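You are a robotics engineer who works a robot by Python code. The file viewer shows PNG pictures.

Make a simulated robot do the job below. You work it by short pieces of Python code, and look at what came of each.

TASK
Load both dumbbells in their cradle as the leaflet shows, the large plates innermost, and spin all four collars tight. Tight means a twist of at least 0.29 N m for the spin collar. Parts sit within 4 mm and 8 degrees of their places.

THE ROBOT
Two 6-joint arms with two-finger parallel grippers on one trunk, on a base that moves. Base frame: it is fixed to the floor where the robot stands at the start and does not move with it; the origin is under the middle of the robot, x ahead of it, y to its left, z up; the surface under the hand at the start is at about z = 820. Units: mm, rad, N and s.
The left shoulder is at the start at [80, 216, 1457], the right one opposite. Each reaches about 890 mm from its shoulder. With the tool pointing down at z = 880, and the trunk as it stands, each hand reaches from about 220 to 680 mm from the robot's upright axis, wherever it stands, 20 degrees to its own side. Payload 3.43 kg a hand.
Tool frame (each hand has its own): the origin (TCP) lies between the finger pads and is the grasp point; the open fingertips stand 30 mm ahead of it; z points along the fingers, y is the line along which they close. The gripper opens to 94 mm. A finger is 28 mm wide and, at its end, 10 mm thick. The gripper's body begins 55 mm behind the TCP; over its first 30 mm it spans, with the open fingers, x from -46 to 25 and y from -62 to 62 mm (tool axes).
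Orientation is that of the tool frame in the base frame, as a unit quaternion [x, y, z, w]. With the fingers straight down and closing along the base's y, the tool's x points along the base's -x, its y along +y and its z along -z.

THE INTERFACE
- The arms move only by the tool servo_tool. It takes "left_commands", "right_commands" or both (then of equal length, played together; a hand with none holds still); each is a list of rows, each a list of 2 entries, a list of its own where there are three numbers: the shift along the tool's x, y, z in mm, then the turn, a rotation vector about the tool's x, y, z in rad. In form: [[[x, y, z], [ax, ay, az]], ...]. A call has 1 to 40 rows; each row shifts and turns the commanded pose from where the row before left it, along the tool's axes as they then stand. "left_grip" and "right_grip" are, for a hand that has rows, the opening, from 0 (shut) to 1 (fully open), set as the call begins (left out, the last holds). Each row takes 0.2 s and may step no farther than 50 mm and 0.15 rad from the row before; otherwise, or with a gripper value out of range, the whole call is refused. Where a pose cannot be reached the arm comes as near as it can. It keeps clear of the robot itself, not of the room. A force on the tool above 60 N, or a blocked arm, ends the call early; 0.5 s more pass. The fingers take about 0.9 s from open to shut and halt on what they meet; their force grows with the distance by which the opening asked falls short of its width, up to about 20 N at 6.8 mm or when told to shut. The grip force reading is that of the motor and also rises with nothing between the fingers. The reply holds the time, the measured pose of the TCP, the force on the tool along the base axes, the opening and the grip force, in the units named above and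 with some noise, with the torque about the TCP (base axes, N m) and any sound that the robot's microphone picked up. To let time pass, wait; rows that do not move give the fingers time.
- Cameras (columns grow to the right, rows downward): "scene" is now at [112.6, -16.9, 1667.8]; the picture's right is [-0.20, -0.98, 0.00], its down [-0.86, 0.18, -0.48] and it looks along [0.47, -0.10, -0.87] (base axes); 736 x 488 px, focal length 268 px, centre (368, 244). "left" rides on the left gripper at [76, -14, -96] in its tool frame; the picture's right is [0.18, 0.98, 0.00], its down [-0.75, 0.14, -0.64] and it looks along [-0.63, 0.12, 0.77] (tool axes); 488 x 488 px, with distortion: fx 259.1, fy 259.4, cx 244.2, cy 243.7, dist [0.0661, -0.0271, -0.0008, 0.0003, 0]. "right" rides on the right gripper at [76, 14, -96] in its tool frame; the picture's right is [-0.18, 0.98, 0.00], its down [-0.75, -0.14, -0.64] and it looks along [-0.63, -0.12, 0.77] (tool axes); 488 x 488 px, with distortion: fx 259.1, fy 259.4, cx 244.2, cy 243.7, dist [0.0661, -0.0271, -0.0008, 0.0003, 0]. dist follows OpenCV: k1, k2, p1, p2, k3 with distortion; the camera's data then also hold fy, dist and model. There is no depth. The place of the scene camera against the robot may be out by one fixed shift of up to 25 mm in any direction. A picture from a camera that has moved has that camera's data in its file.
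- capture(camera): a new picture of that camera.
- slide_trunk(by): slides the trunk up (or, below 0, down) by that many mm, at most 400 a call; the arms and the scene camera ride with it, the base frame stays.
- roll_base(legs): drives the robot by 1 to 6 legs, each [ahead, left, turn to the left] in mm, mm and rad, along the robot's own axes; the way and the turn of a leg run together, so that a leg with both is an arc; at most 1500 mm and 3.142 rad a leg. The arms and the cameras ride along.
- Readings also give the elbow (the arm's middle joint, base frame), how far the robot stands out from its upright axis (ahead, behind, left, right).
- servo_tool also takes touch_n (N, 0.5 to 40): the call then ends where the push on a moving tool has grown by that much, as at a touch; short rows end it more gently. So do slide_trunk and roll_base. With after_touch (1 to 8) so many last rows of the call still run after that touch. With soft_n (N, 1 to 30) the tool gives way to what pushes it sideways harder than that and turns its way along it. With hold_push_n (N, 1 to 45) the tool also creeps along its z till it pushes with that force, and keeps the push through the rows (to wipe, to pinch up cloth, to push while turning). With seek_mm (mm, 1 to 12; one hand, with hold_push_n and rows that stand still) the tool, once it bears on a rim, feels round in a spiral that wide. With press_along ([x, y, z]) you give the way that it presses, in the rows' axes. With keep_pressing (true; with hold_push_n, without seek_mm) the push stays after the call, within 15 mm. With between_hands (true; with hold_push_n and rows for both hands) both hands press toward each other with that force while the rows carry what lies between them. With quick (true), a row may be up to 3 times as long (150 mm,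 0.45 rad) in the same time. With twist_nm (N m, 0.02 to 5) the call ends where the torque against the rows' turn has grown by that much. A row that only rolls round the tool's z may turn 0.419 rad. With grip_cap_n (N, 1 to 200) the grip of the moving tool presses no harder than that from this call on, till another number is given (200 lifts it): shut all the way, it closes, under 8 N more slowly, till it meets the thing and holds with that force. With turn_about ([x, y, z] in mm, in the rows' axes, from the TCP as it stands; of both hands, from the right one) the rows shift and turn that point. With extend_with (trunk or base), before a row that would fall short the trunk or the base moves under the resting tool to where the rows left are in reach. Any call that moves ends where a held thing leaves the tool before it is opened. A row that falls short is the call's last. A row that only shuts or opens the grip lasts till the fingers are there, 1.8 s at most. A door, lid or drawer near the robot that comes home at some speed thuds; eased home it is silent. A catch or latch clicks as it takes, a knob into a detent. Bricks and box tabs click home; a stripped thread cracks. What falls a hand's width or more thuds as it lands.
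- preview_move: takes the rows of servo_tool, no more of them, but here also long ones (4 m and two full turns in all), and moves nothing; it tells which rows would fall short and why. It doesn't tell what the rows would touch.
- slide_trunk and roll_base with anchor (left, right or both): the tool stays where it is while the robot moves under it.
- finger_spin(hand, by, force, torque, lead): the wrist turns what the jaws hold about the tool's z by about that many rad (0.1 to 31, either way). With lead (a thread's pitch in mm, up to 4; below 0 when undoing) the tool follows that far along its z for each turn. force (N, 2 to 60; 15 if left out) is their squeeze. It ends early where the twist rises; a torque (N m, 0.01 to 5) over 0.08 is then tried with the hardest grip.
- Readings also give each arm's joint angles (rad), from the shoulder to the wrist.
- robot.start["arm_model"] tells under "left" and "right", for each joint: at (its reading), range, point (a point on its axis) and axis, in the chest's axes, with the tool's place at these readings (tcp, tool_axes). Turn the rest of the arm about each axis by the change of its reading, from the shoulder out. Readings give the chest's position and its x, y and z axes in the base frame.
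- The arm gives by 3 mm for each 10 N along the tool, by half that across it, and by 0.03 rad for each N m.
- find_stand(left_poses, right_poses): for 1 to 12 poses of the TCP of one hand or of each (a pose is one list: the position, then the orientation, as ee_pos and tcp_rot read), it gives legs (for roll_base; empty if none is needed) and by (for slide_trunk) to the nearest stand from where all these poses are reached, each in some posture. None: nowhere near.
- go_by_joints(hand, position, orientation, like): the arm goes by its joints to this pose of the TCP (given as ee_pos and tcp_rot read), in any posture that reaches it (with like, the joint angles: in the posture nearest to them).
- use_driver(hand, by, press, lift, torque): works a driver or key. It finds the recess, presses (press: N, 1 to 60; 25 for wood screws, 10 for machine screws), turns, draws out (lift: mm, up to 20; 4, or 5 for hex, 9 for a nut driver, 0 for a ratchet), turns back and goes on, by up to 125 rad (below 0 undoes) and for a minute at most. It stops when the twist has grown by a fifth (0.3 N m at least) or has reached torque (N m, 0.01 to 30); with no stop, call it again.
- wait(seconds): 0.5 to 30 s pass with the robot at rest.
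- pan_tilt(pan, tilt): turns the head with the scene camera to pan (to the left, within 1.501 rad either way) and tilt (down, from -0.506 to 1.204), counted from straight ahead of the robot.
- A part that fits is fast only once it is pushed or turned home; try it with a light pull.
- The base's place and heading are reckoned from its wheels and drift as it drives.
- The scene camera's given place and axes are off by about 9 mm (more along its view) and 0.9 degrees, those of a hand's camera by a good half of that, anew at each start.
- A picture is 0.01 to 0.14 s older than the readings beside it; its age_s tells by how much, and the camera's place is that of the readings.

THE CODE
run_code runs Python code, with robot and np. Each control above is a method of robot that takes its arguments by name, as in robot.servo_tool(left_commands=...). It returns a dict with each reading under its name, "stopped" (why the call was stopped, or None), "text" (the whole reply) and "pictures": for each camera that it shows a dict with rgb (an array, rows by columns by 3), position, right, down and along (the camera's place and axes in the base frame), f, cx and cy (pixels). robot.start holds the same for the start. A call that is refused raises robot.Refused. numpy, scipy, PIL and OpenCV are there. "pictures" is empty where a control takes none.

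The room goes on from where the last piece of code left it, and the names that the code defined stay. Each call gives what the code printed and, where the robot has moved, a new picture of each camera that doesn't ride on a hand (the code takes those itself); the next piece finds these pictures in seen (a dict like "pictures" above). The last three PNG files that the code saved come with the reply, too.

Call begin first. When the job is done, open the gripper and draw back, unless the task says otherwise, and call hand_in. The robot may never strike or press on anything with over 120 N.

Request:
begin()

```text
The code runs in /workdir/runs/start0.
time_s: 0.0
left_ee_pos: [621.2, 150.7, 1072.0]
left_tcp_rot: [0.0, 1.0, 0.0, 0.0]
left_force: [0.1, -0.2, 0.0]
left_moment: [0.03, 0.01, -0.02]
left_finger_gap: 94.1
left_grip_force: 0.1
left_joint angles: [-0.12, 0.613, 0.0, 1.379, 0.0, -1.991, 0.12]
left_elbow: [313.9, 186.6, 1181.3]
right_ee_pos: [482.2, -377.2, 1000.8]
right_tcp_rot: [0.001, 1.0, 0.001, 0.001]
right_force: [-0.6, 0.1, -0.2]
right_moment: [-0.02, -0.02, -0.06]
right_finger_gap: 94.0
right_grip_force: 0.2
right_joint angles: [0.38, 0.255, 0.0, 1.717, 0.0, -1.972, -0.38]
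right_elbow: [199.6, -263.7, 1117.1]
trunk travel left (down, up): [-788.0, 52.0]
robot x, y, heading: [2.9, -1.8, -0.001]
stands out: [666.0, 332.0, 304.0, 439.0]
chest position: [0.3, -0.7, 1455.7]
chest axes: [[1.0, 0.0, -0.0003], [0.0, 1.0, 0.0], [0.0003, 0.0, 1.0]]
head pan, tilt: [-0.201, 1.065]
at 0 s; pictures: scene
```

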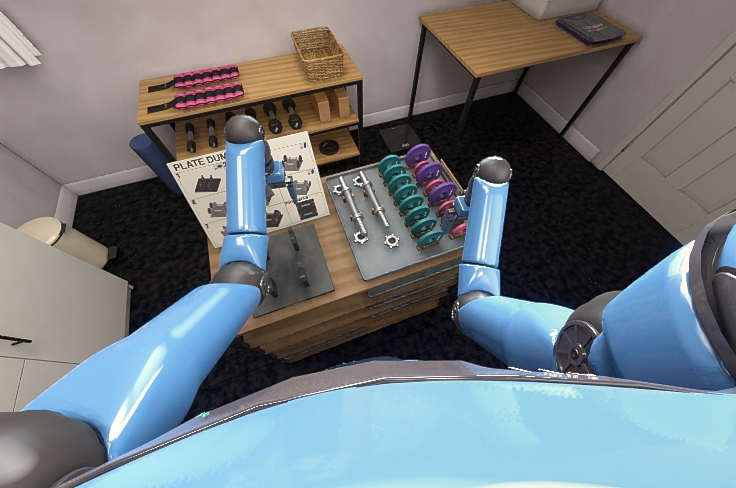

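```python
from PIL import Image
import cv2, json
def save(pic,name,scale=1,crop=None):
    im=Image.fromarray(pic['rgb'].astype(np.uint8))
    if crop: im=im.crop(crop)
    if scale!=1: im=im.resize((int(im.width*scale),int(im.height*scale)),Image.LANCZOS)
    im.save(name)
print(robot.start.keys())
print(robot.start['arm_model'])
r=robot.capture(camera='left'); print(r['text']); L=r['pictures']['left']
r=robot.capture(camera='right'); R=r['pictures']['right']
print({k:v for k,v in L.items() if k!='rgb'})
save(L,'l.png',2);save(R,'r.png',2)
save(robot.start['pictures']['scene'],'s.png',4,(150,110,490,340))
```

```text
dict_keys(['stopped', 'text', 'time_s', 'left_ee_pos', 'left_tcp_rot', 'left_force', 'left_moment', 'left_finger_gap', 'left_grip_force', 'left_joint angles', 'left_elbow', 'right_ee_pos', 'right_tcp_rot', 'right_force', 'right_moment', 'right_finger_gap', 'right_grip_force', 'right_joint angles', 'right_elbow', 'trunk travel left (down, up)', 'robot x, y, heading', 'stands out', 'chest position', 'chest axes', 'head pan, tilt', 'pictures', 'arm_model'])
{'left': {'at': [-0.12078, 0.61279, 0.0, 1.37794, -0.00017, -1.99072, 0.12043], 'range': [[-1.8675, 1.8675], [-1.15192, 2.16421], [0.0, 0.0], [0.03491, 2.56563], [-2.86234, 2.86234], [-2.00713, 2.00713], [-3.00197, 3.00197]], 'point': [[79.6, 215.7, 102.1], [79.6, 215.7, 0.2], [141.7, 208.2, -88.7], [316.7, 186.9, -274.9], [423.8, 174.0, -267.3], [619.5, 150.2, -179.2], [619.5, 150.2, -249.2]], 'axis': [[-0.0003, 0.0, 1.0], [-0.1204, -0.9927, 0.0], [0.0, 0.0, 0.0], [-0.1204, -0.9927, 0.0], [-0.9064, 0.1099, -0.4079], [-0.1204, -0.9927, -0.0001], [-0.0003, -0.0001, 1.0]], 'slides': [False, False, False, False, False, False, False], 'tcp': [619.6, 150.2, -384.2], 'tool_axes': [[-1.0, 0.0002, -0.0003], [0.0002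, 1.0, 0.0001], [0.0003, 0.0001, -1.0]]}, 'right': {'at': [0.38083, 0.25412, 0.0, 1.71775, -0.00017, -1.9717, -0.38083], 'range': [[-1.8675, 1.8675], [-1.15192, 2.16421], [0.0, 0.0], [0.03491, 2.56563], [-2.86234, 2.86234], [-2.00713, 2.00713], [-3.00197, 3.00197]], 'point': [[79.6, -215.6, 102.1], [79.6, -215.6, 0.2], [105.0, -225.7, -105.0], [197.5, -262.8, -341.2], [297.8, -302.9, -335.6], [482.3, -376.8, -251.3], [482.4, -376.8, -321.3]], 'axis': [[0.0003, 0.0, -1.0], [-0.3717, -0.9283, -0.0001], [0.0, 0.0, 0.0], [-0.3717, -0.9283, -0.0001], [0.8546, -0.3422, 0.3906], [-0.3717, -0.9283, 0.0], [0.0003, -0.0002, -1.0]], 'slides': [False, False, False, False, False, False, False], 'tcp': [482.4, -376.8, -456.3], 'tool_axes': [[-1.0, 0.0001, -0.0003], [0.0001, 1.0, -0.0002], [0.0003, -0.0002, -1.0]]}}
taken
{'position': array([ 545. ,  136.2, 1169.2]), 'right': array([-0.1832,  0.9831, -0.0011]), 'down': array([0.755 , 0.1414, 0.6403]), 'along': array([ 0.6296,  0.1164, -0.7681]), 'f': 259.1, 'cx': 244.2, 'cy': 243.7, 'fy': 259.4, 'dist': array([ 0.0661, -0.0271, -0.0008,  0.0003,  0.    ]), 'model': 'radial', 'age_s': 0.028}
at 0 s; pictures: l.png, r.png, s.png
```

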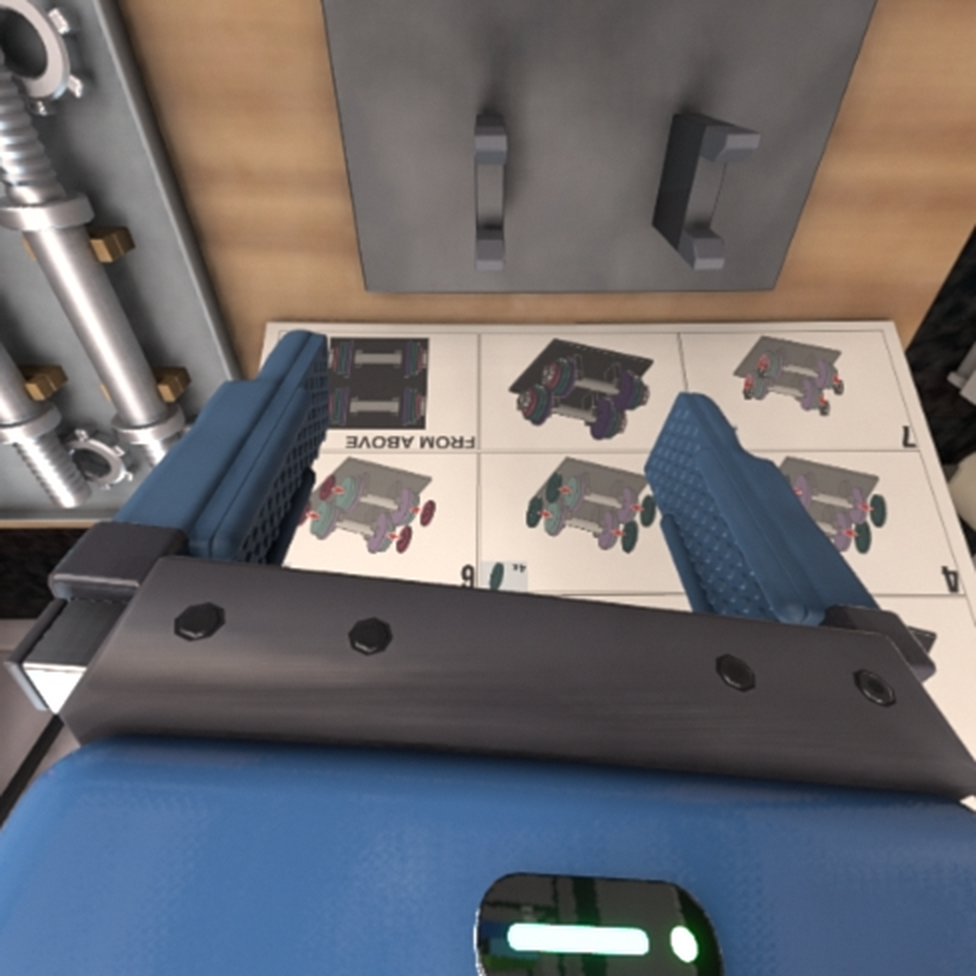

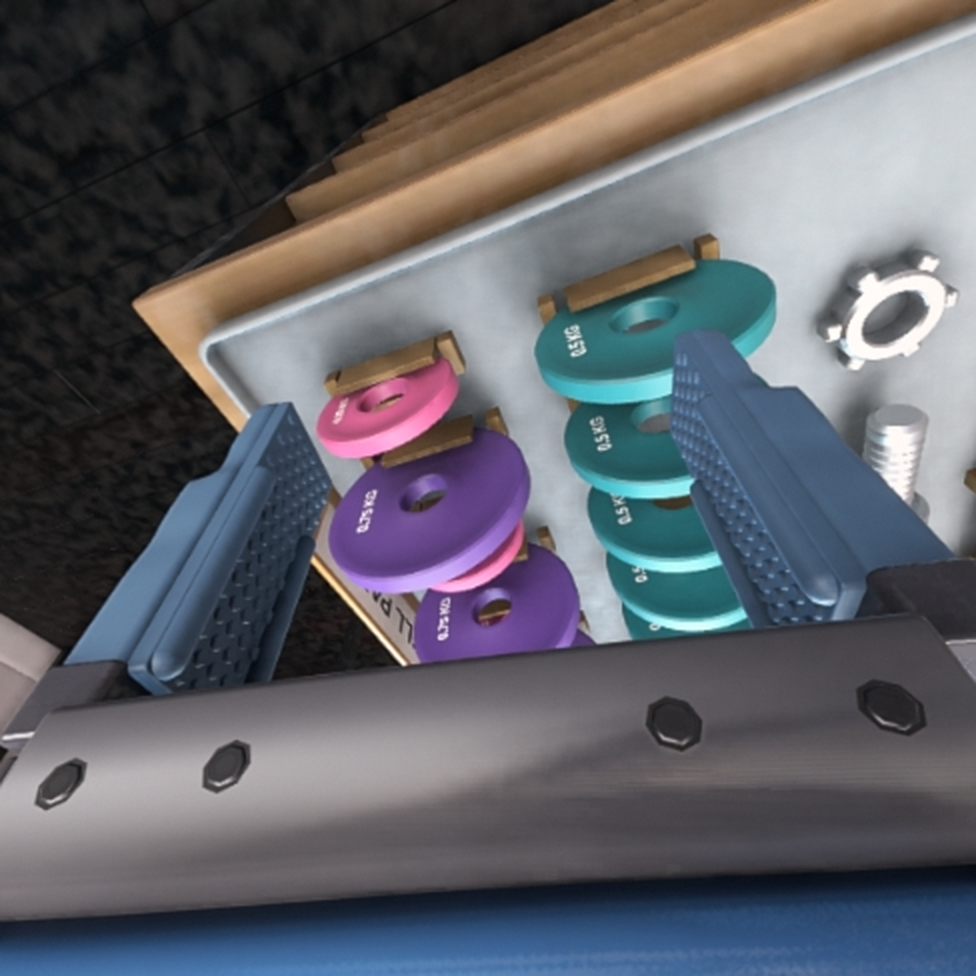

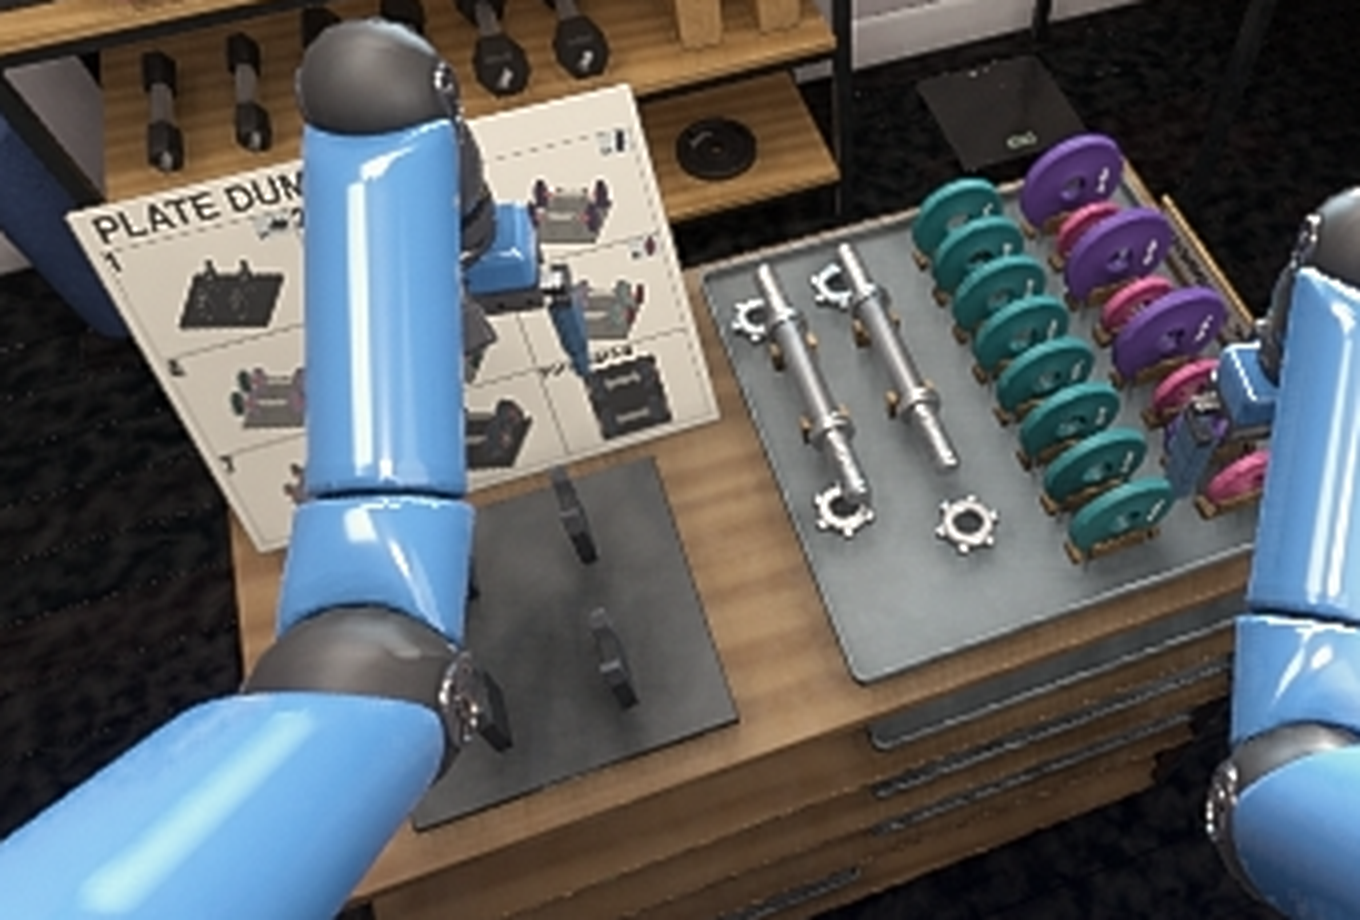

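```python
from scipy.spatial.transform import Rotation as Rot
np.set_printoptions(precision=2,suppress=True,linewidth=160)
ST=dict(robot.start)
def upd(r):
    global ST
    for k,v in r.items():
        if k not in('pictures',): ST[k]=v
    return r
def pose(h): return np.array(ST[h+'_ee_pos'],float),Rot.from_quat(ST[h+'_tcp_rot'])
def ray(p,u,v):
    if 'dist' in p and p['dist'] is not None:
        K=np.array([[p['f'],0,p['cx']],[0,p.get('fy',p['f']),p['cy']],[0,0,1]])
        x,y=cv2.undistortPoints(np.array([[[u,v]]],float),K,np.array(p['dist'],float))[0,0]
    else: x,y=(u-p['cx'])/p['f'],(v-p['cy'])/p['f']
    d=x*np.array(p['right'])+y*np.array(p['down'])+np.array(p['along'])
    return np.array(p['position'],float),d/np.linalg.norm(d)
def onz(p,u,v,z):
    o,d=ray(p,u,v); return o+d*(z-o[2])/d[2]
def onplane(p,u,v,ax,val):
    o,d=ray(p,u,v); return o+d*(val-o[ax])/d[ax]
def proj(p,P):
    P=np.atleast_2d(np.array(P,float))-np.array(p['position'])
    c=np.stack([P@np.array(p['right']),P@np.array(p['down']),P@np.array(p['along'])],1)
    x,y=c[:,0]/c[:,2],c[:,1]/c[:,2]
    if 'dist' in p and p['dist'] is not None:
        k1,k2,p1,p2,k3=p['dist']; r2=x*x+y*y; s=1+k1*r2+k2*r2*r2+k3*r2**3
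        x,y=x*s+2*p1*x*y+p2*(r2+2*x*x), y*s+p1*(r2+2*y*y)+2*p2*x*y
    return np.stack([x*p['f']+p['cx'],y*p.get('fy',p['f'])+p['cy']],1)
def tri(obs):
    A=np.zeros((3,3));b=np.zeros(3)
    for p,u,v in obs:
        o,d=ray(p,u,v);M=np.eye(3)-np.outer(d,d);A+=M;b+=M@o
    X=np.linalg.solve(A,b)
    return X,[np.round(proj(p,X)[0]-[u,v],1) for p,u,v in obs]
S0=robot.start['pictures']['scene']
def s4(x,y): return 150+x/4-0.375,110+y/4-0.375
for n,(x,y) in dict(crFR=(737,720),crFL=(415,828),crBR=(652,458),trayFL=(860,682),trayBL=(700,270),trayBR=(1120,165),leafBR=(718,418),leafBL=(258,550),col1=(843,512),col2=(968,522),col3=(757,318),col4=(833,285)).items():
    print(n,onz(S0,*s4(x,y),822))
print(tri([(S0,*s4(652,458)),(L,365/2,290/2)]))
print(tri([(S0,*s4(718,418)),(L,267/2,323/2)]))
print(tri([(S0,*s4(258,550)),(L,895/2,322/2)]))
print(tri([(S0,*s4(968,522)),(R,888/2,310/2)]))
print(tri([(S0,*s4(843,512)),(L,20/2,45/2)]))
```

```text
crFR [425.57  33.82 822.  ]
crFL [388.41 293.19 822.  ]
crBR [696.39  76.04 822.  ]
trayFL [437.93 -71.8  822.  ]
trayBL [920.21   3.   822.  ]
trayBR [ 980.89 -474.57  822.  ]
leafBR [729.43   9.34 822.  ]
leafBL [668.91 431.35 822.  ]
col1 [602.83 -88.64 822.  ]
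col2 [ 569.8  -197.81  822.  ]
col3 [844.35 -45.7  822.  ]
col4 [ 872.18 -129.3   822.  ]
(array([674.7 ,  77.55, 845.48]), [array([-1. ,  1.4]), array([-4. ,  3.2])])
(array([717.28,  12.01, 828.81]), [array([-0.5,  1.6]), array([-2.8,  3.9])])
(array([629.82, 398.24, 870.67]), [array([2.1, 1.4]), array([4. , 5.5])])
(array([ 546.5 , -191.34,  848.98]), [array([0.4, 2.2]), array([0.1, 8.2])])
(array([591.03, -85.63, 837.54]), [array([-0.3,  0.7]), array([-2. ,  2.3])])
at 0 s; pictures: none, as the robot has not moved
```

```python
from scipy.spatial.transform import Slerp
def rows_to(p0,R0,p1,R1,step=40,astep=0.12,n=None):
    p0=np.array(p0,float);p1=np.array(p1,float)
    rv=(R0.inv()*R1).as_rotvec()
    if n is None: n=max(1,int(np.ceil(np.linalg.norm(p1-p0)/step)),int(np.ceil(np.linalg.norm(rv)/astep)))
    rows=[];Rc=R0
    for i in range(n):
        rows.append([Rc.inv().apply((p1-p0)/n).tolist(),(rv/n).tolist()])
        Rc=Rc*Rot.from_rotvec(rv/n)
    return rows
def path_rows(h,wps,step=40,astep=0.12):
    p,Rr=pose(h);rows=[]
    for p1,R1 in wps:
        if R1 is None:R1=Rr
        if p1 is None:p1=p
        rows+=rows_to(p,Rr,p1,R1,step,astep);p,Rr=np.array(p1,float),R1
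    return rows
Z=[[0,0,0],[0,0,0]]
def servo(h,rows,grip=None,**kw):
    a={h+'_commands':rows}
    if grip is not None:a[h+'_grip']=grip
    r=upd(robot.servo_tool(**a,**kw))
    if r['stopped']:print('STOPPED',r['stopped'])
    return r
def show(h):
    p,Rr=pose(h);M=Rr.as_matrix()
    print(h,'p',p,'x',M[:,0].round(3),'z',M[:,2].round(3),'F',ST[h+'_force'],'M',ST[h+'_moment'],'gap',ST[h+'_finger_gap'],'gf',ST[h+'_grip_force'],'q',np.array(ST[h+'_joint angles']),'t',ST['time_s'])
def go(h,wps,grip=None,step=40,astep=0.12,**kw):
    rows=path_rows(h,wps,step,astep)
    for i in range(0,len(rows),40):
        r=servo(h,rows[i:i+40],grip,**kw)
        if r['stopped']:break
    return r
def prev(h,wps):
    p,Rr=pose(h);rows=[]
    for p1,R1 in wps:
        if R1 is None:R1=Rr
        rows+=rows_to(p,Rr,p1,R1,100,0.3);p,Rr=np.array(p1,float),R1
    return robot.preview_move(**{h+'_commands':rows})['text']
def cap(c):
    return robot.capture(camera=c)['pictures'][c]
DOWN=Rot.from_quat([0,1,0,0])
def Rz(d):return Rot.from_euler('z',d,degrees=True)
def Ry(d):return Rot.from_euler('y',d,degrees=True)
def Rx(d):return Rot.from_euler('x',d,degrees=True)
Rt=Rz(5)*Ry(-28)*DOWN
print(Rt.as_matrix())
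print(prev('left',[([600,235,1150],Rt)]))
```

```text
[[-0.88 -0.09  0.47]
 [-0.08  1.    0.04]
 [-0.47 -0.   -0.88]]
every row is in reach
at 0 s; pictures: scene
```

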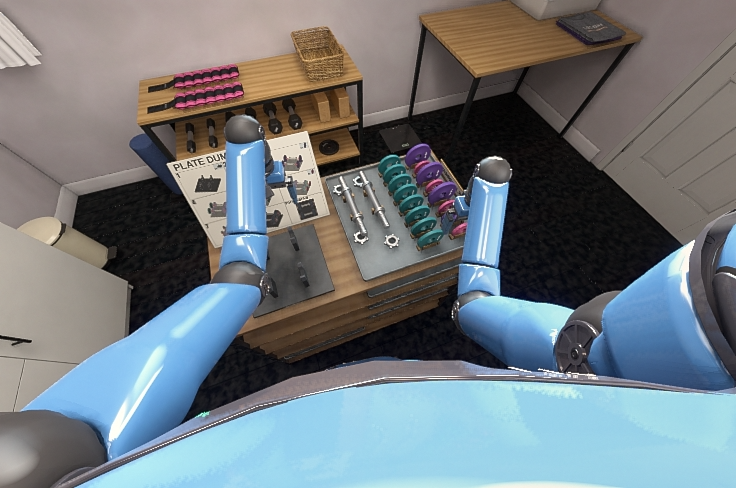

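```python
Rt=Rz(5)*Ry(-35)*DOWN
r=go('left',[([640,235,1150],Rt)]);show('left')
L1=cap('left')
def saver(pic,name,scale=1,crop=None):
    im=Image.fromarray(pic['rgb'].astype(np.uint8))
    if crop: im=im.crop(crop)
    im=im.resize((int(im.width*scale),int(im.height*scale)),Image.LANCZOS).rotate(180)
    im.save(name)
saver(L1,'l.png',2.5)
```

```text
left p [ 636.5  234.1 1148.4] x [-0.82 -0.07 -0.57] z [ 0.57  0.05 -0.82] F [-0.3, 0.3, 1.4] M [0.0, 0.0, -0.02] gap 94.1 gf 0.0 q [ 0.02  0.4   0.    1.88 -0.04 -1.68  0.05] t 1.6
at 2 s; pictures: scene, l.png
```

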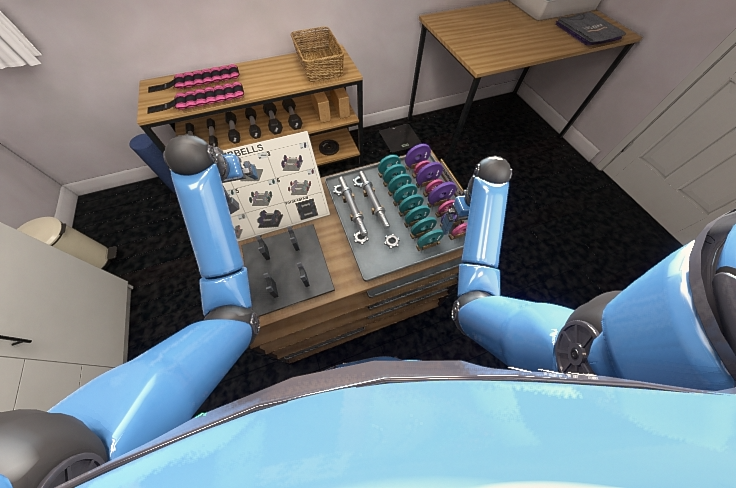

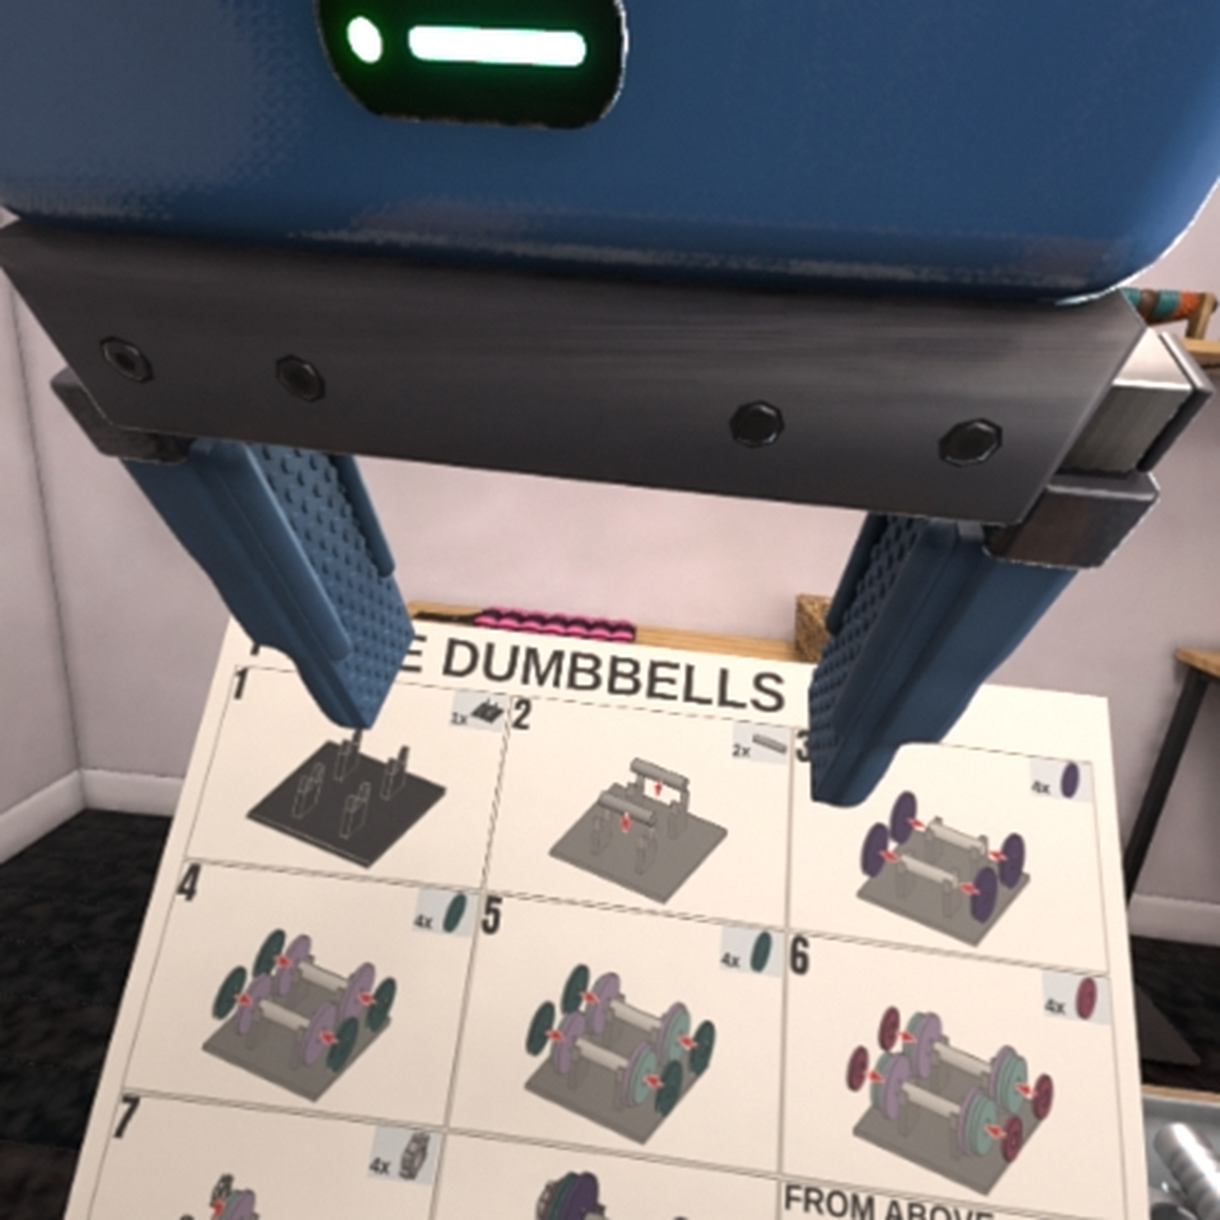

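```python
Rt=Rz(5)*Ry(-20)*DOWN
r=go('left',[([680,170,1010],Rt)]);show('left')
L2=cap('left')
saver(L2,'l.png',3,(0,0,488,300))
```

```text
left p [ 681.3  169.  1012.2] x [-0.93 -0.08 -0.35] z [ 0.35  0.03 -0.94] F [-0.6, 0.1, -0.3] M [0.01, 0.01, 0.0] gap 94.1 gf 0.0 q [-0.1   0.53  0.    1.28 -0.07 -1.46  0.18] t 3.0
at 3 s; pictures: scene, l.png
```

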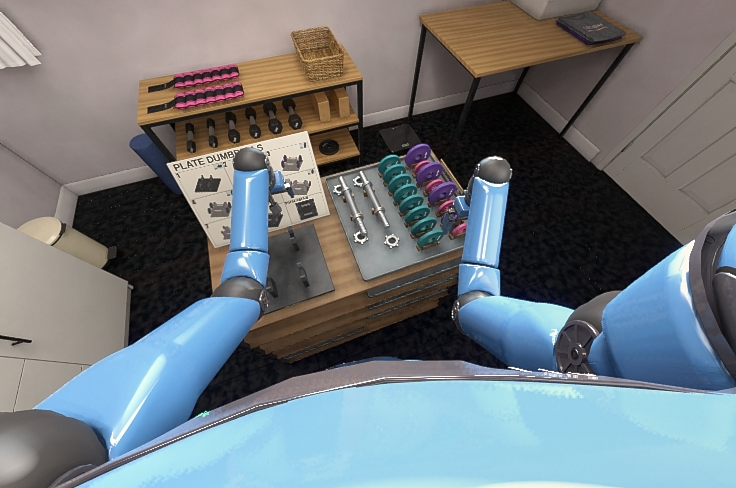

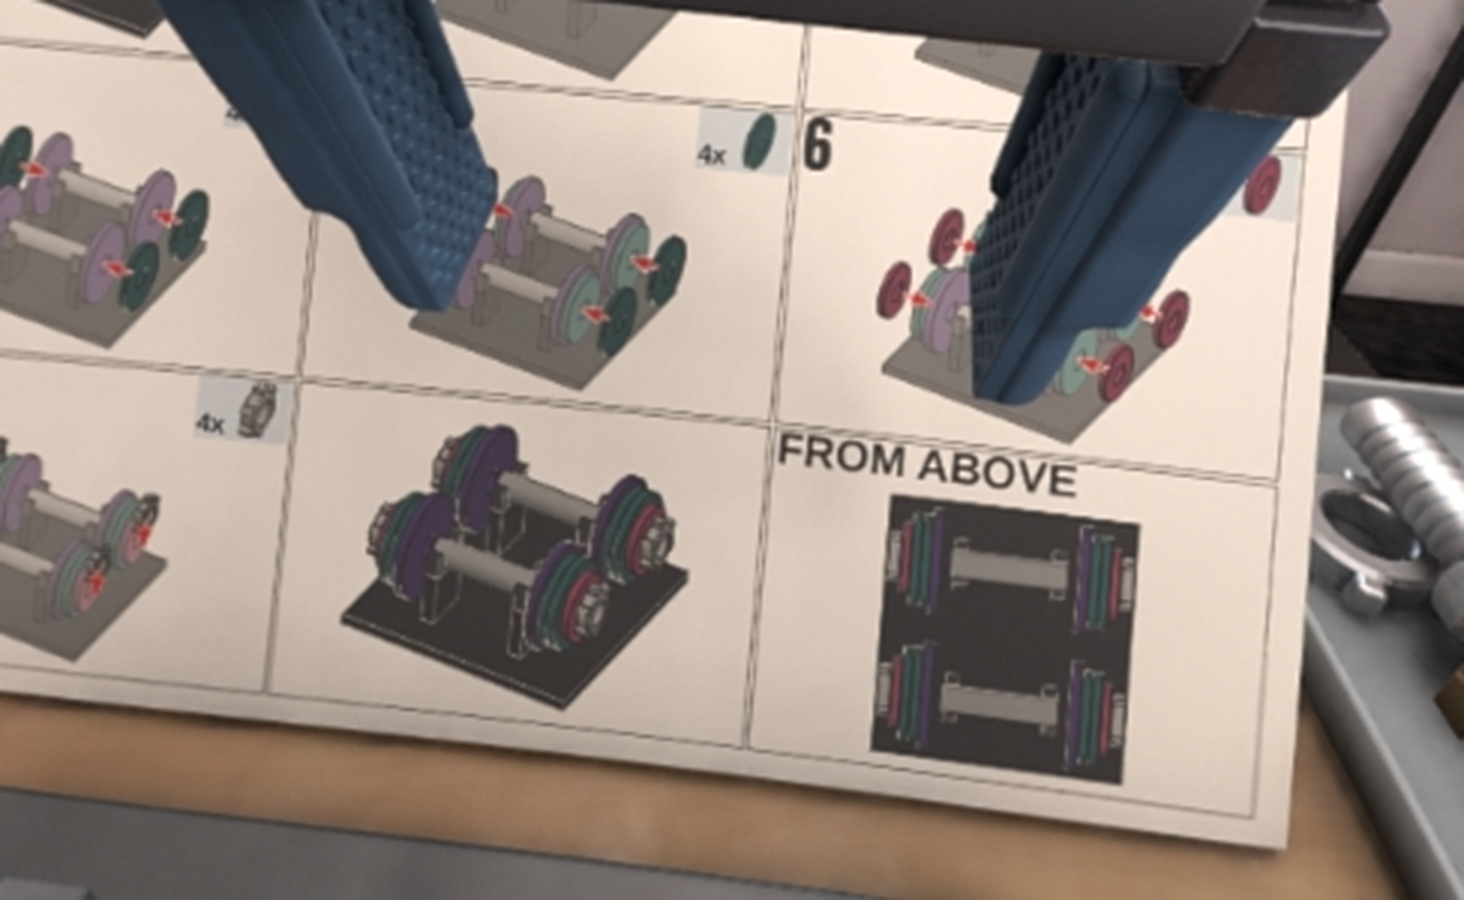

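```python
AM=robot.start['arm_model']
def fk(h,q,chest=None):
    m=AM[h]; P=[np.array(p,float) for p in m['point']]; A=[np.array(a,float) for a in m['axis']]
    T=np.array(m['tcp'],float); M=np.array(m['tool_axes'],float).T
    Racc=np.eye(3);t=np.zeros(3);pts=[]
    for i in range(7):
        p=Racc@P[i]+t;pts.append(p)
        if i==2: continue
        a=Racc@A[i];a/=np.linalg.norm(a)
        Ri=Rot.from_rotvec(a*(q[i]-m['at'][i])).as_matrix()
        Racc=Ri@Racc;t=Ri@(t-p)+p
    c=np.array(ST['chest position'] if chest is None else chest,float);C=np.array(ST['chest axes'],float).T
    return C@(Racc@T+t)+c,Rot.from_matrix(C@Racc@M),[C@p+c for p in pts]
from scipy.optimize import least_squares
def ik(h,p,Rr,q0=None,chest=None):
    rg=np.array(AM[h]['range']);idx=[0,1,3,4,5,6]
    q0=np.array(ST[h+'_joint angles'] if q0 is None else q0,float)
    def f(x):
        q=np.zeros(7);q[idx]=x;a,b,_=fk(h,q,chest);return np.r_[a-p,(b*Rr.inv()).as_rotvec()*200]
    s=least_squares(f,np.clip(q0[idx],rg[idx,0]+1e-3,rg[idx,1]-1e-3),bounds=(rg[idx,0],rg[idx,1]))
    q=np.zeros(7);q[idx]=s.x;return q,np.linalg.norm(s.fun)
print(fk('left',ST['left_joint angles'])[0],ST['left_ee_pos'])
PICS={}
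def snap(c,name):
    r=upd(robot.wait(seconds=0.5))
    p=cap(c);p['tcp']=pose(c) if c!='scene' else None;p['cam']=c;PICS[name]=p;return p
for i,(p,Rt) in enumerate([([560,190,1030],Rz(9)*DOWN),([450,170,1010],Rz(9)*DOWN),([540,80,1000],Rz(70)*DOWN)]):
    t=prev('left',[(p,Rt)]);print(t)
    if 'every row' in t:
        go('left',[(p,Rt)]);saver(snap('left',f'c{i}'),f'c{i}.png',2.5,(0,0,488,320));show('left')
```

```text
[ 681.41  168.79 1011.23] [681.3, 169.0, 1012.2]
every row is in reach
left p [ 563.1  190.9 1031.1] x [-0.99 -0.16  0.  ] z [-0. -0. -1.] F [-0.3, 0.2, 0.1] M [0.01, 0.0, 0.02] gap 94.1 gf 0.1 q [-0.05  0.41  0.    1.58  0.   -2.    0.2 ] t 4.8
left hand would fall short: row 1, 2 (row 1: joint 5 at its end (1 is at the shoulder); short by 38.0 mm and 0.0 rad; the last pose is in reach with the trunk moved by 50.0 mm; with extend_with the robot looks for a place from which the rows are in reach)
every row is in reach
left p [539.1  79.6 998. ] x [-0.34 -0.94  0.  ] z [ 0. -0. -1.] F [0.1, -0.5, -0.4] M [-0.02, 0.0, -0.04] gap 94.1 gf 0.1 q [-0.29  0.37  0.    1.54  0.   -1.91  1.51] t 7.5
at 7 s; pictures: scene, c0.png, c2.png
```

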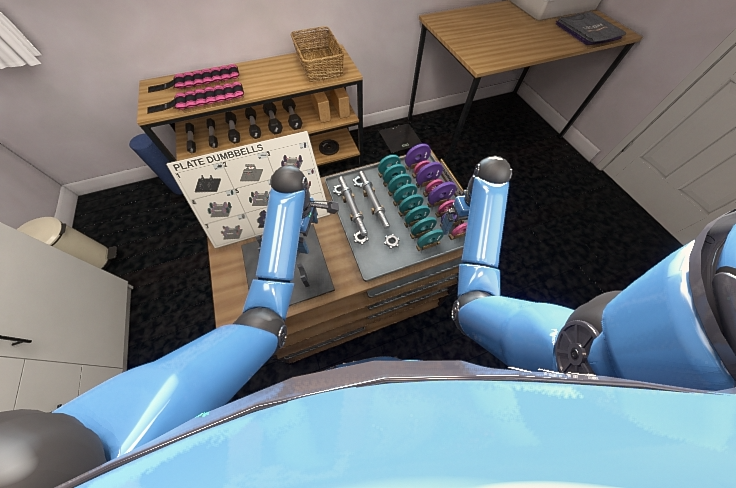

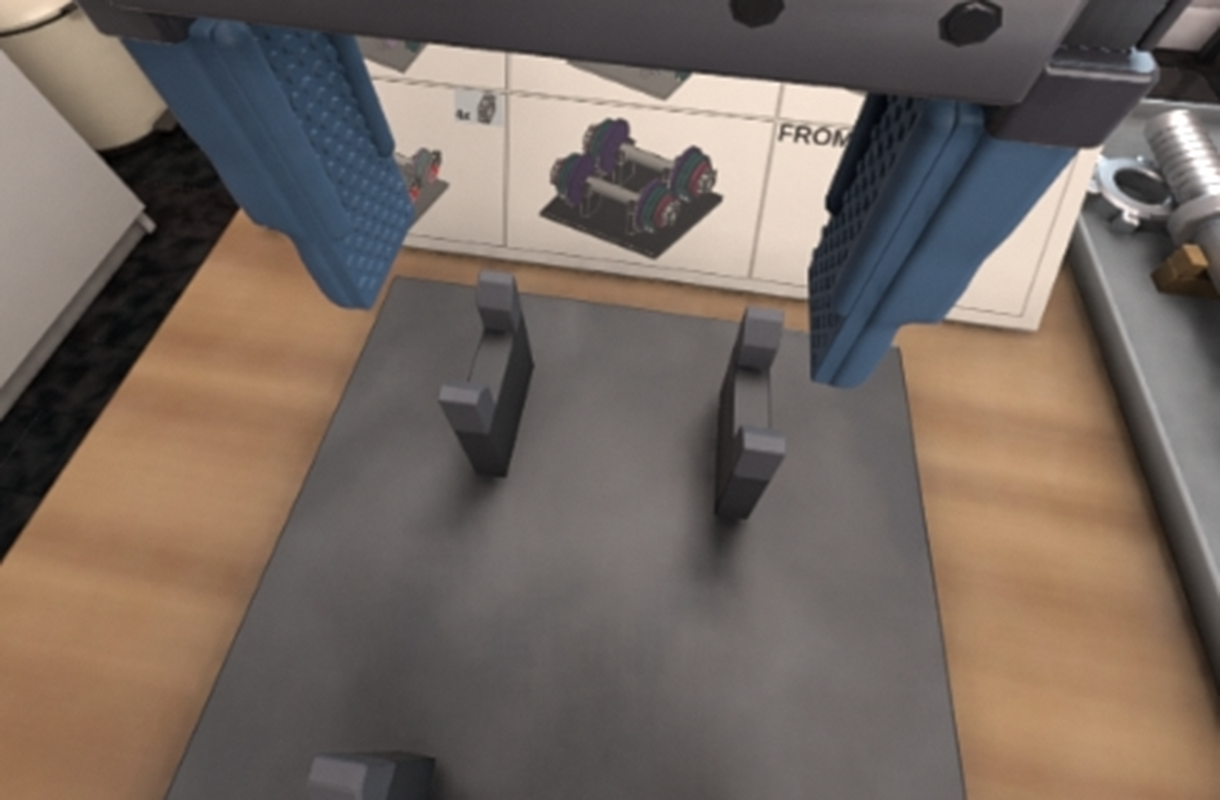

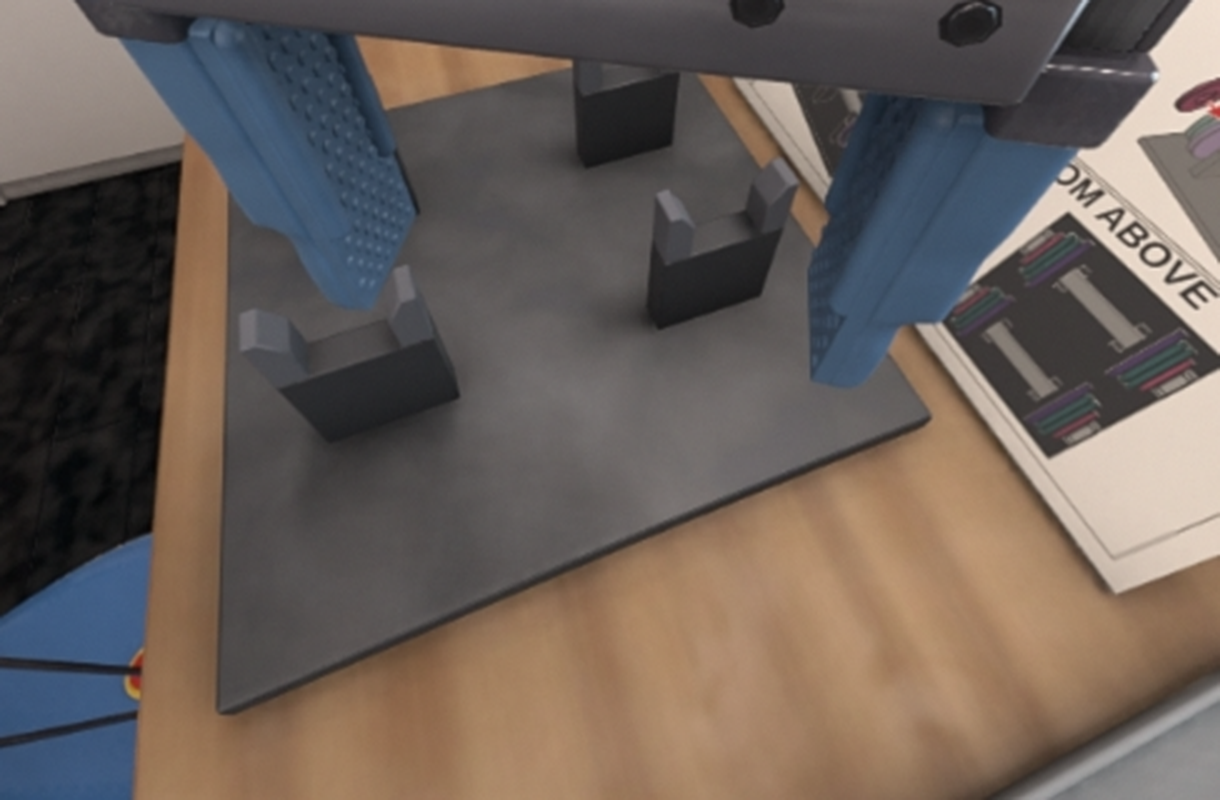

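```python
r=upd(robot.slide_trunk(by=45));print(r['text'])
def look(h,name,p,Rt,sv=True):
    t=prev(h,[(p,Rt)])
    if 'every row' in t:
        go(h,[(p,Rt)]);pic=snap(h,name)
        if sv:saver(pic,f'{name}.png',2.5,(0,0,488,320))
        show(h)
    else: print(name,t)
look('left','t0',[560,-20,1040],Rz(-20)*DOWN)
look('right','t1',[600,-300,1060],Rz(9)*Ry(-5)*DOWN)
look('right','t2',[700,-330,1100],Rz(9)*Ry(-15)*DOWN)
```

```text
time_s: 8.7
left_ee_pos: [539.3, 79.4, 1043.0]
left_tcp_rot: [-0.572, 0.82, -0.001, 0.0]
left_force: [-0.8, 0.3, -0.5]
left_moment: [-0.01, -0.02, 0.04]
left_finger_gap: 94.1
left_grip_force: 0.1
left_joint angles: [-0.288, 0.372, 0.0, 1.543, 0.002, -1.911, 1.508]
left_elbow: [240.1, 169.1, 1177.9]
right_ee_pos: [484.0, -377.1, 1043.9]
right_tcp_rot: [0.001, 1.0, 0.001, 0.001]
right_force: [-0.1, 0.4, 0.6]
right_moment: [0.02, -0.03, 0.0]
right_finger_gap: 94.0
right_grip_force: 0.0
right_joint angles: [0.382, 0.255, 0.0, 1.717, 0.0, -1.97, -0.38]
right_elbow: [198.8, -263.2, 1161.6]
trunk travel left (down, up): [-833.0, 7.0]
robot x, y, heading: [2.9, -1.8, -0.001]
stands out: [602.0, 332.0, 304.0, 439.0]
chest position: [0.9, 1.2, 1500.8]
chest axes: [[1.0, 0.0, -0.0006], [0.0, 1.0, 0.0001], [0.0006, -0.0001, 1.0]]
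head pan, tilt: [-0.201, 1.065]
left p [ 559.   -19.6 1042.9] x [-0.94  0.34  0.  ] z [-0.  0. -1.] F [-0.6, -0.8, 0.8] M [0.03, 0.02, -0.01] gap 94.1 gf 0.1 q [-0.46  0.53  0.    1.27  0.   -1.81  0.11] t 12.4
right p [ 603.1 -301.5 1059.3] x [-0.98 -0.16 -0.08] z [ 0.08  0.01 -1.  ] F [0.7, 0.3, -0.7] M [0.01, 0.01, 0.0] gap 94.0 gf 0.1 q [ 0.17  0.48  0.    1.42  0.03 -1.82 -0.33] t 14.3
right p [ 698.3 -328.6 1100.4] x [-0.95 -0.15 -0.26] z [ 0.26  0.04 -0.96] F [-0.1, 0.5, 0.4] M [-0.02, 0.03, 0.01] gap 94.0 gf 0.0 q [ 0.21  0.7   0.    1.15  0.09 -1.6  -0.35] t 16.0
at 16 s; pictures: scene, t0.png, t1.png, t2.png
```

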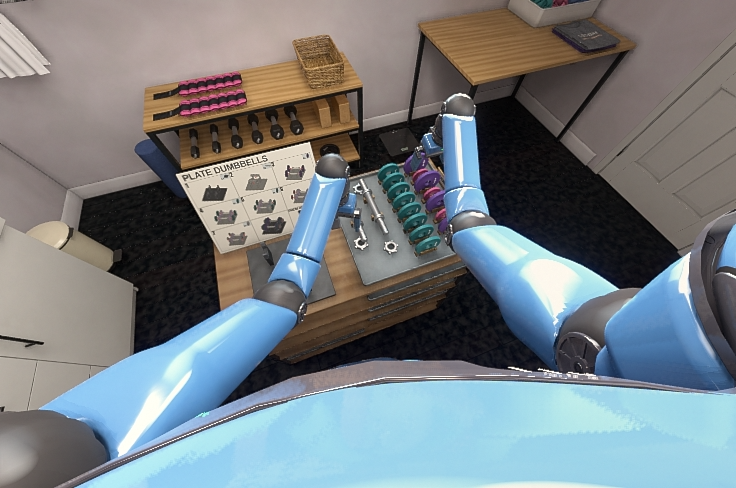

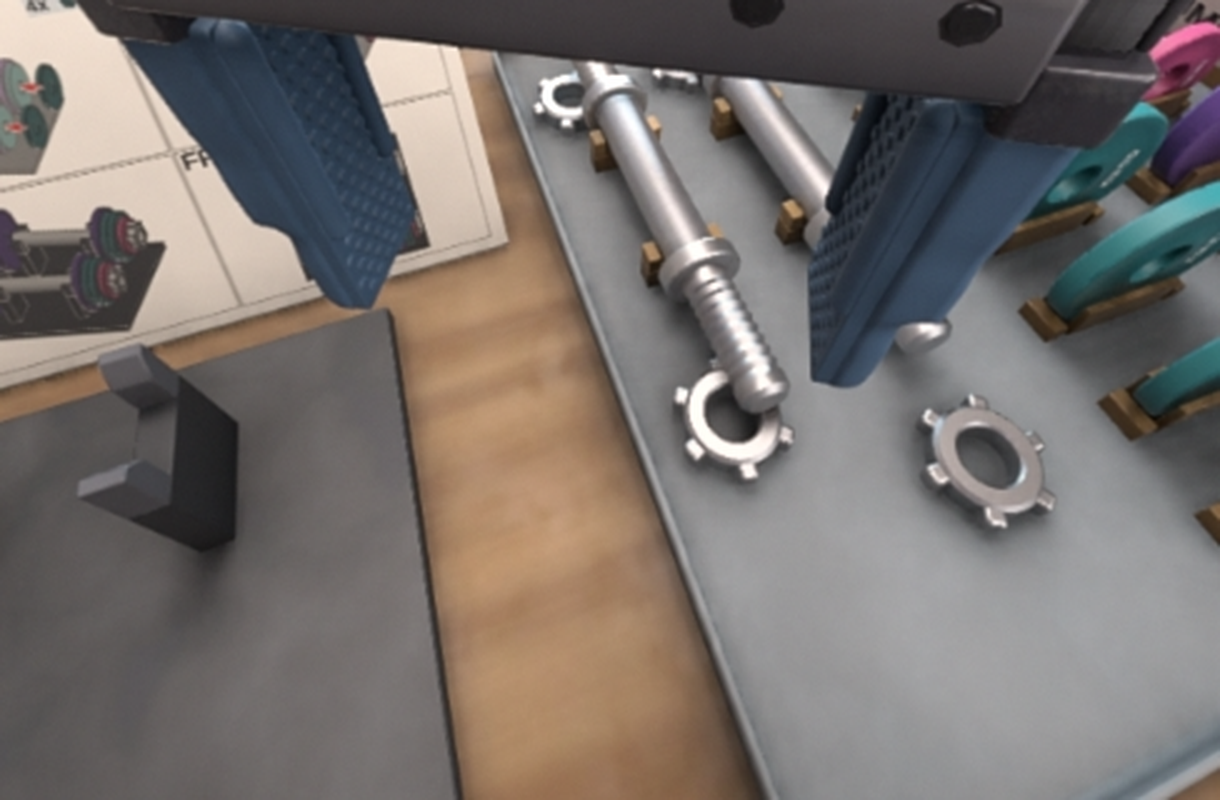

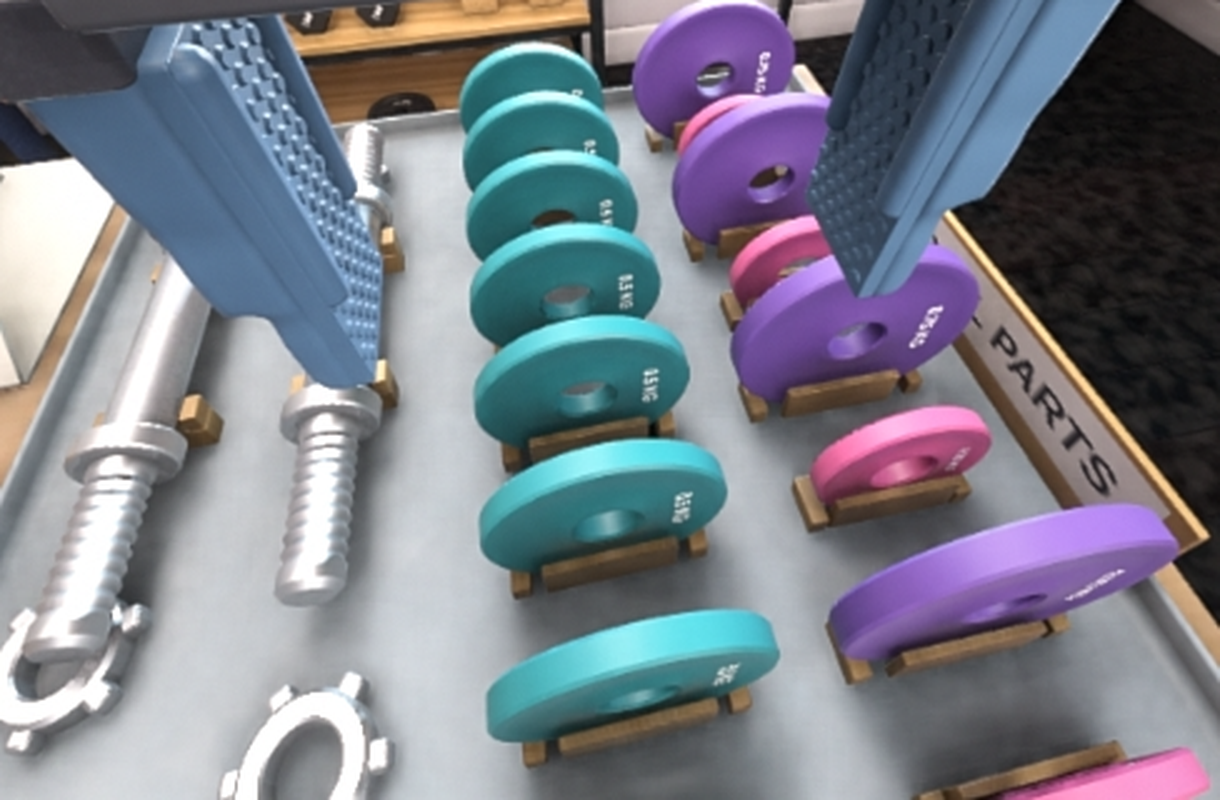

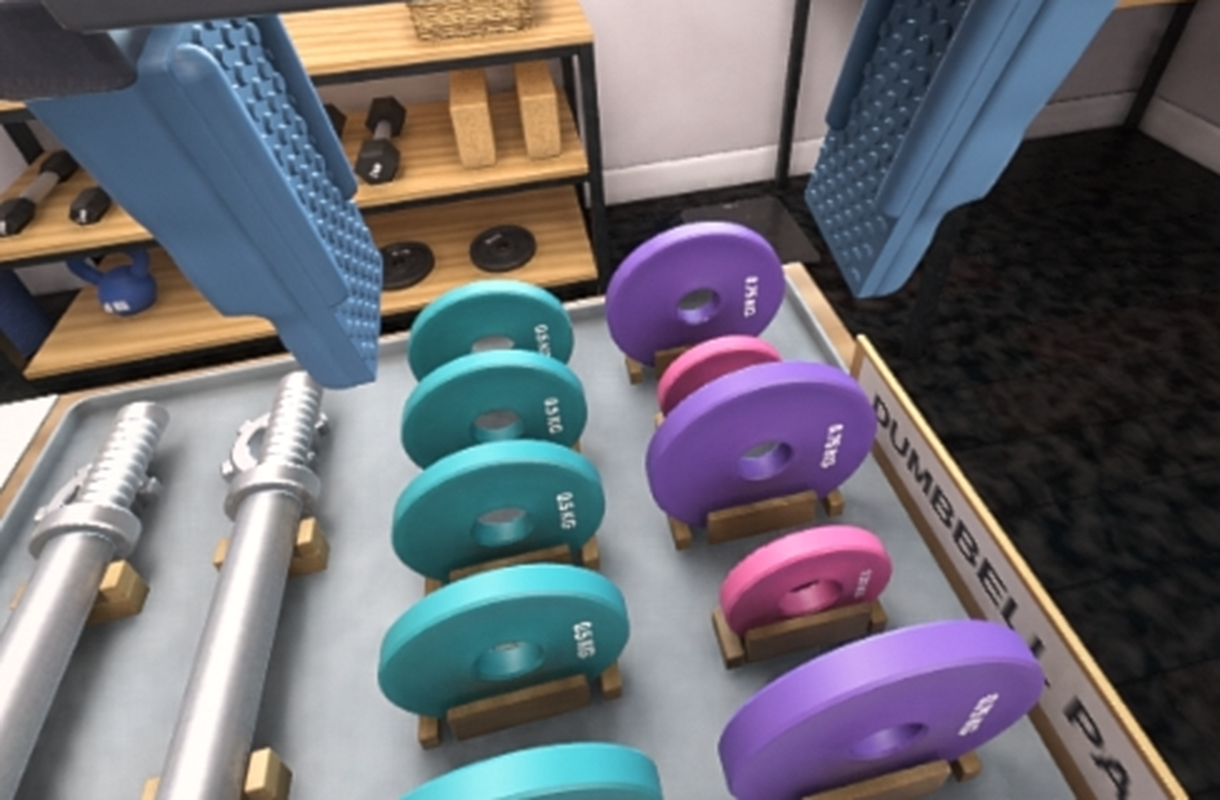

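```python
import time,datetime
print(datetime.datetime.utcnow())
views=[([560,120,1030],Rz(9)*DOWN),([600,260,1020],Rz(-25)*DOWN),([620,300,1000],Rz(-60)*Ry(-5)*DOWN),([560,280,980],Rz(-90)*Ry(-10)*DOWN),([500,200,1000],Rz(9)*Ry(-10)*DOWN),([600,200,1000],Rz(9)*Ry(-20)*DOWN),([620,100,1010],Rz(40)*Ry(-10)*DOWN),([560,90,970],Rz(95)*Ry(-15)*DOWN),([580,180,1050],Rz(20)*Rx(20)*Ry(-15)*DOWN),([580,180,1050],Rz(-10)*Rx(-20)*Ry(-15)*DOWN)]
for i,(p,Rt) in enumerate(views): look('left',f'k{i}',p,Rt,False)
def mont(names,fn,cols=4,sc=1):
    ims=[np.rot90(PICS[n]['rgb'][:320],2) for n in names]
    while len(ims)%cols: ims.append(np.zeros_like(ims[0]))
    im=np.vstack([np.hstack(ims[i:i+cols]) for i in range(0,len(ims),cols)]).astype(np.uint8)
    im=Image.fromarray(im);im.resize((int(im.width*sc),int(im.height*sc)),Image.LANCZOS).save(fn)
mont([n for n in PICS if n[0]=='k'],'m.png',3)
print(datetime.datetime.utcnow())
```

```text
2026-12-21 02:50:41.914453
left p [ 563.1  116.7 1025.4] x [-0.99 -0.16  0.  ] z [-0. -0. -1.] F [0.0, 1.0, 0.5] M [-0.01, 0.0, -0.04] gap 94.1 gf 0.0 q [-0.2   0.4   0.    1.44  0.   -1.84  0.36] t 18.0
left p [ 599.   257.2 1022.6] x [-0.91  0.42 -0.  ] z [ 0.    0.01 -1.  ] F [-0.7, 0.0, 0.0] M [0.0, -0.01, 0.01] gap 94.1 gf 0.0 q [ 0.08  0.49  0.    1.29 -0.01 -1.78 -0.52] t 20.0
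left p [618.5 303.5 999.8] x [-0.49  0.86 -0.09] z [ 0.04 -0.08 -1.  ] F [-0.1, 0.0, 0.0] M [0.02, 0.02, -0.01] gap 94.1 gf 0.0 q [ 0.2   0.55  0.    1.12  0.09 -1.64 -1.24] t 22.2
left p [560.9 280.1 979.5] x [-0.01  0.98 -0.17] z [-0.   -0.17 -0.98] F [0.0, 0.0, 0.3] M [0.01, 0.01, 0.01] gap 94.1 gf 0.0 q [ 0.21  0.39  0.    1.3   0.17 -1.73 -1.75] t 24.1
left p [500.2 203.4 999.9] x [-0.97 -0.15 -0.17] z [ 0.17  0.03 -0.98] F [-0.3, -1.0, 0.7] M [0.03, -0.02, 0.01] gap 94.1 gf 0.0 q [-0.05  0.09  0.    1.78 -0.04 -1.7   0.2 ] t 28.0
left p [ 598.9  198.7 1001.3] x [-0.93 -0.15 -0.34] z [ 0.34  0.05 -0.94] F [0.0, 0.7, 0.5] M [0.01, 0.01, 0.04] gap 94.1 gf 0.1 q [-0.06  0.27  0.    1.52 -0.07 -1.44  0.21] t 29.6
left p [ 620.5   98.8 1011.1] x [-0.75 -0.64 -0.18] z [ 0.13  0.12 -0.98] F [0.1, -0.4, 0.0] M [0.03, 0.0, -0.02] gap 94.1 gf 0.0 q [-0.27  0.52  0.    1.2  -0.15 -1.61  0.96] t 31.7
left p [559.7  92.3 968.3] x [ 0.08 -0.96 -0.26] z [-0.02  0.26 -0.97] F [-0.3, 0.5, -0.2] M [-0.04, -0.01, -0.02] gap 94.1 gf 0.0 q [-0.35  0.47  0.    1.14 -0.24 -1.71  1.98] t 34.2
left p [ 580.2  178.8 1048.5] x [-0.94 -0.25 -0.24] z [ 0.13  0.4  -0.91] F [0.6, 0.0, 0.0] M [0.02, 0.02, 0.03] gap 94.1 gf 0.1 q [-0.24  0.4   0.    1.46 -0.44 -1.81  0.43] t 37.5
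left p [ 580.4  179.3 1050.7] x [-0.97  0.08 -0.25] z [ 0.2  -0.37 -0.91] F [-0.5, 0.4, 0.9] M [0.0, -0.02, 0.0] gap 94.1 gf 0.1 q [ 0.09  0.32  0.    1.59  0.4  -1.71 -0.12] t 40.2
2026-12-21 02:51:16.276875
at 40 s; pictures: scene, m.png
```

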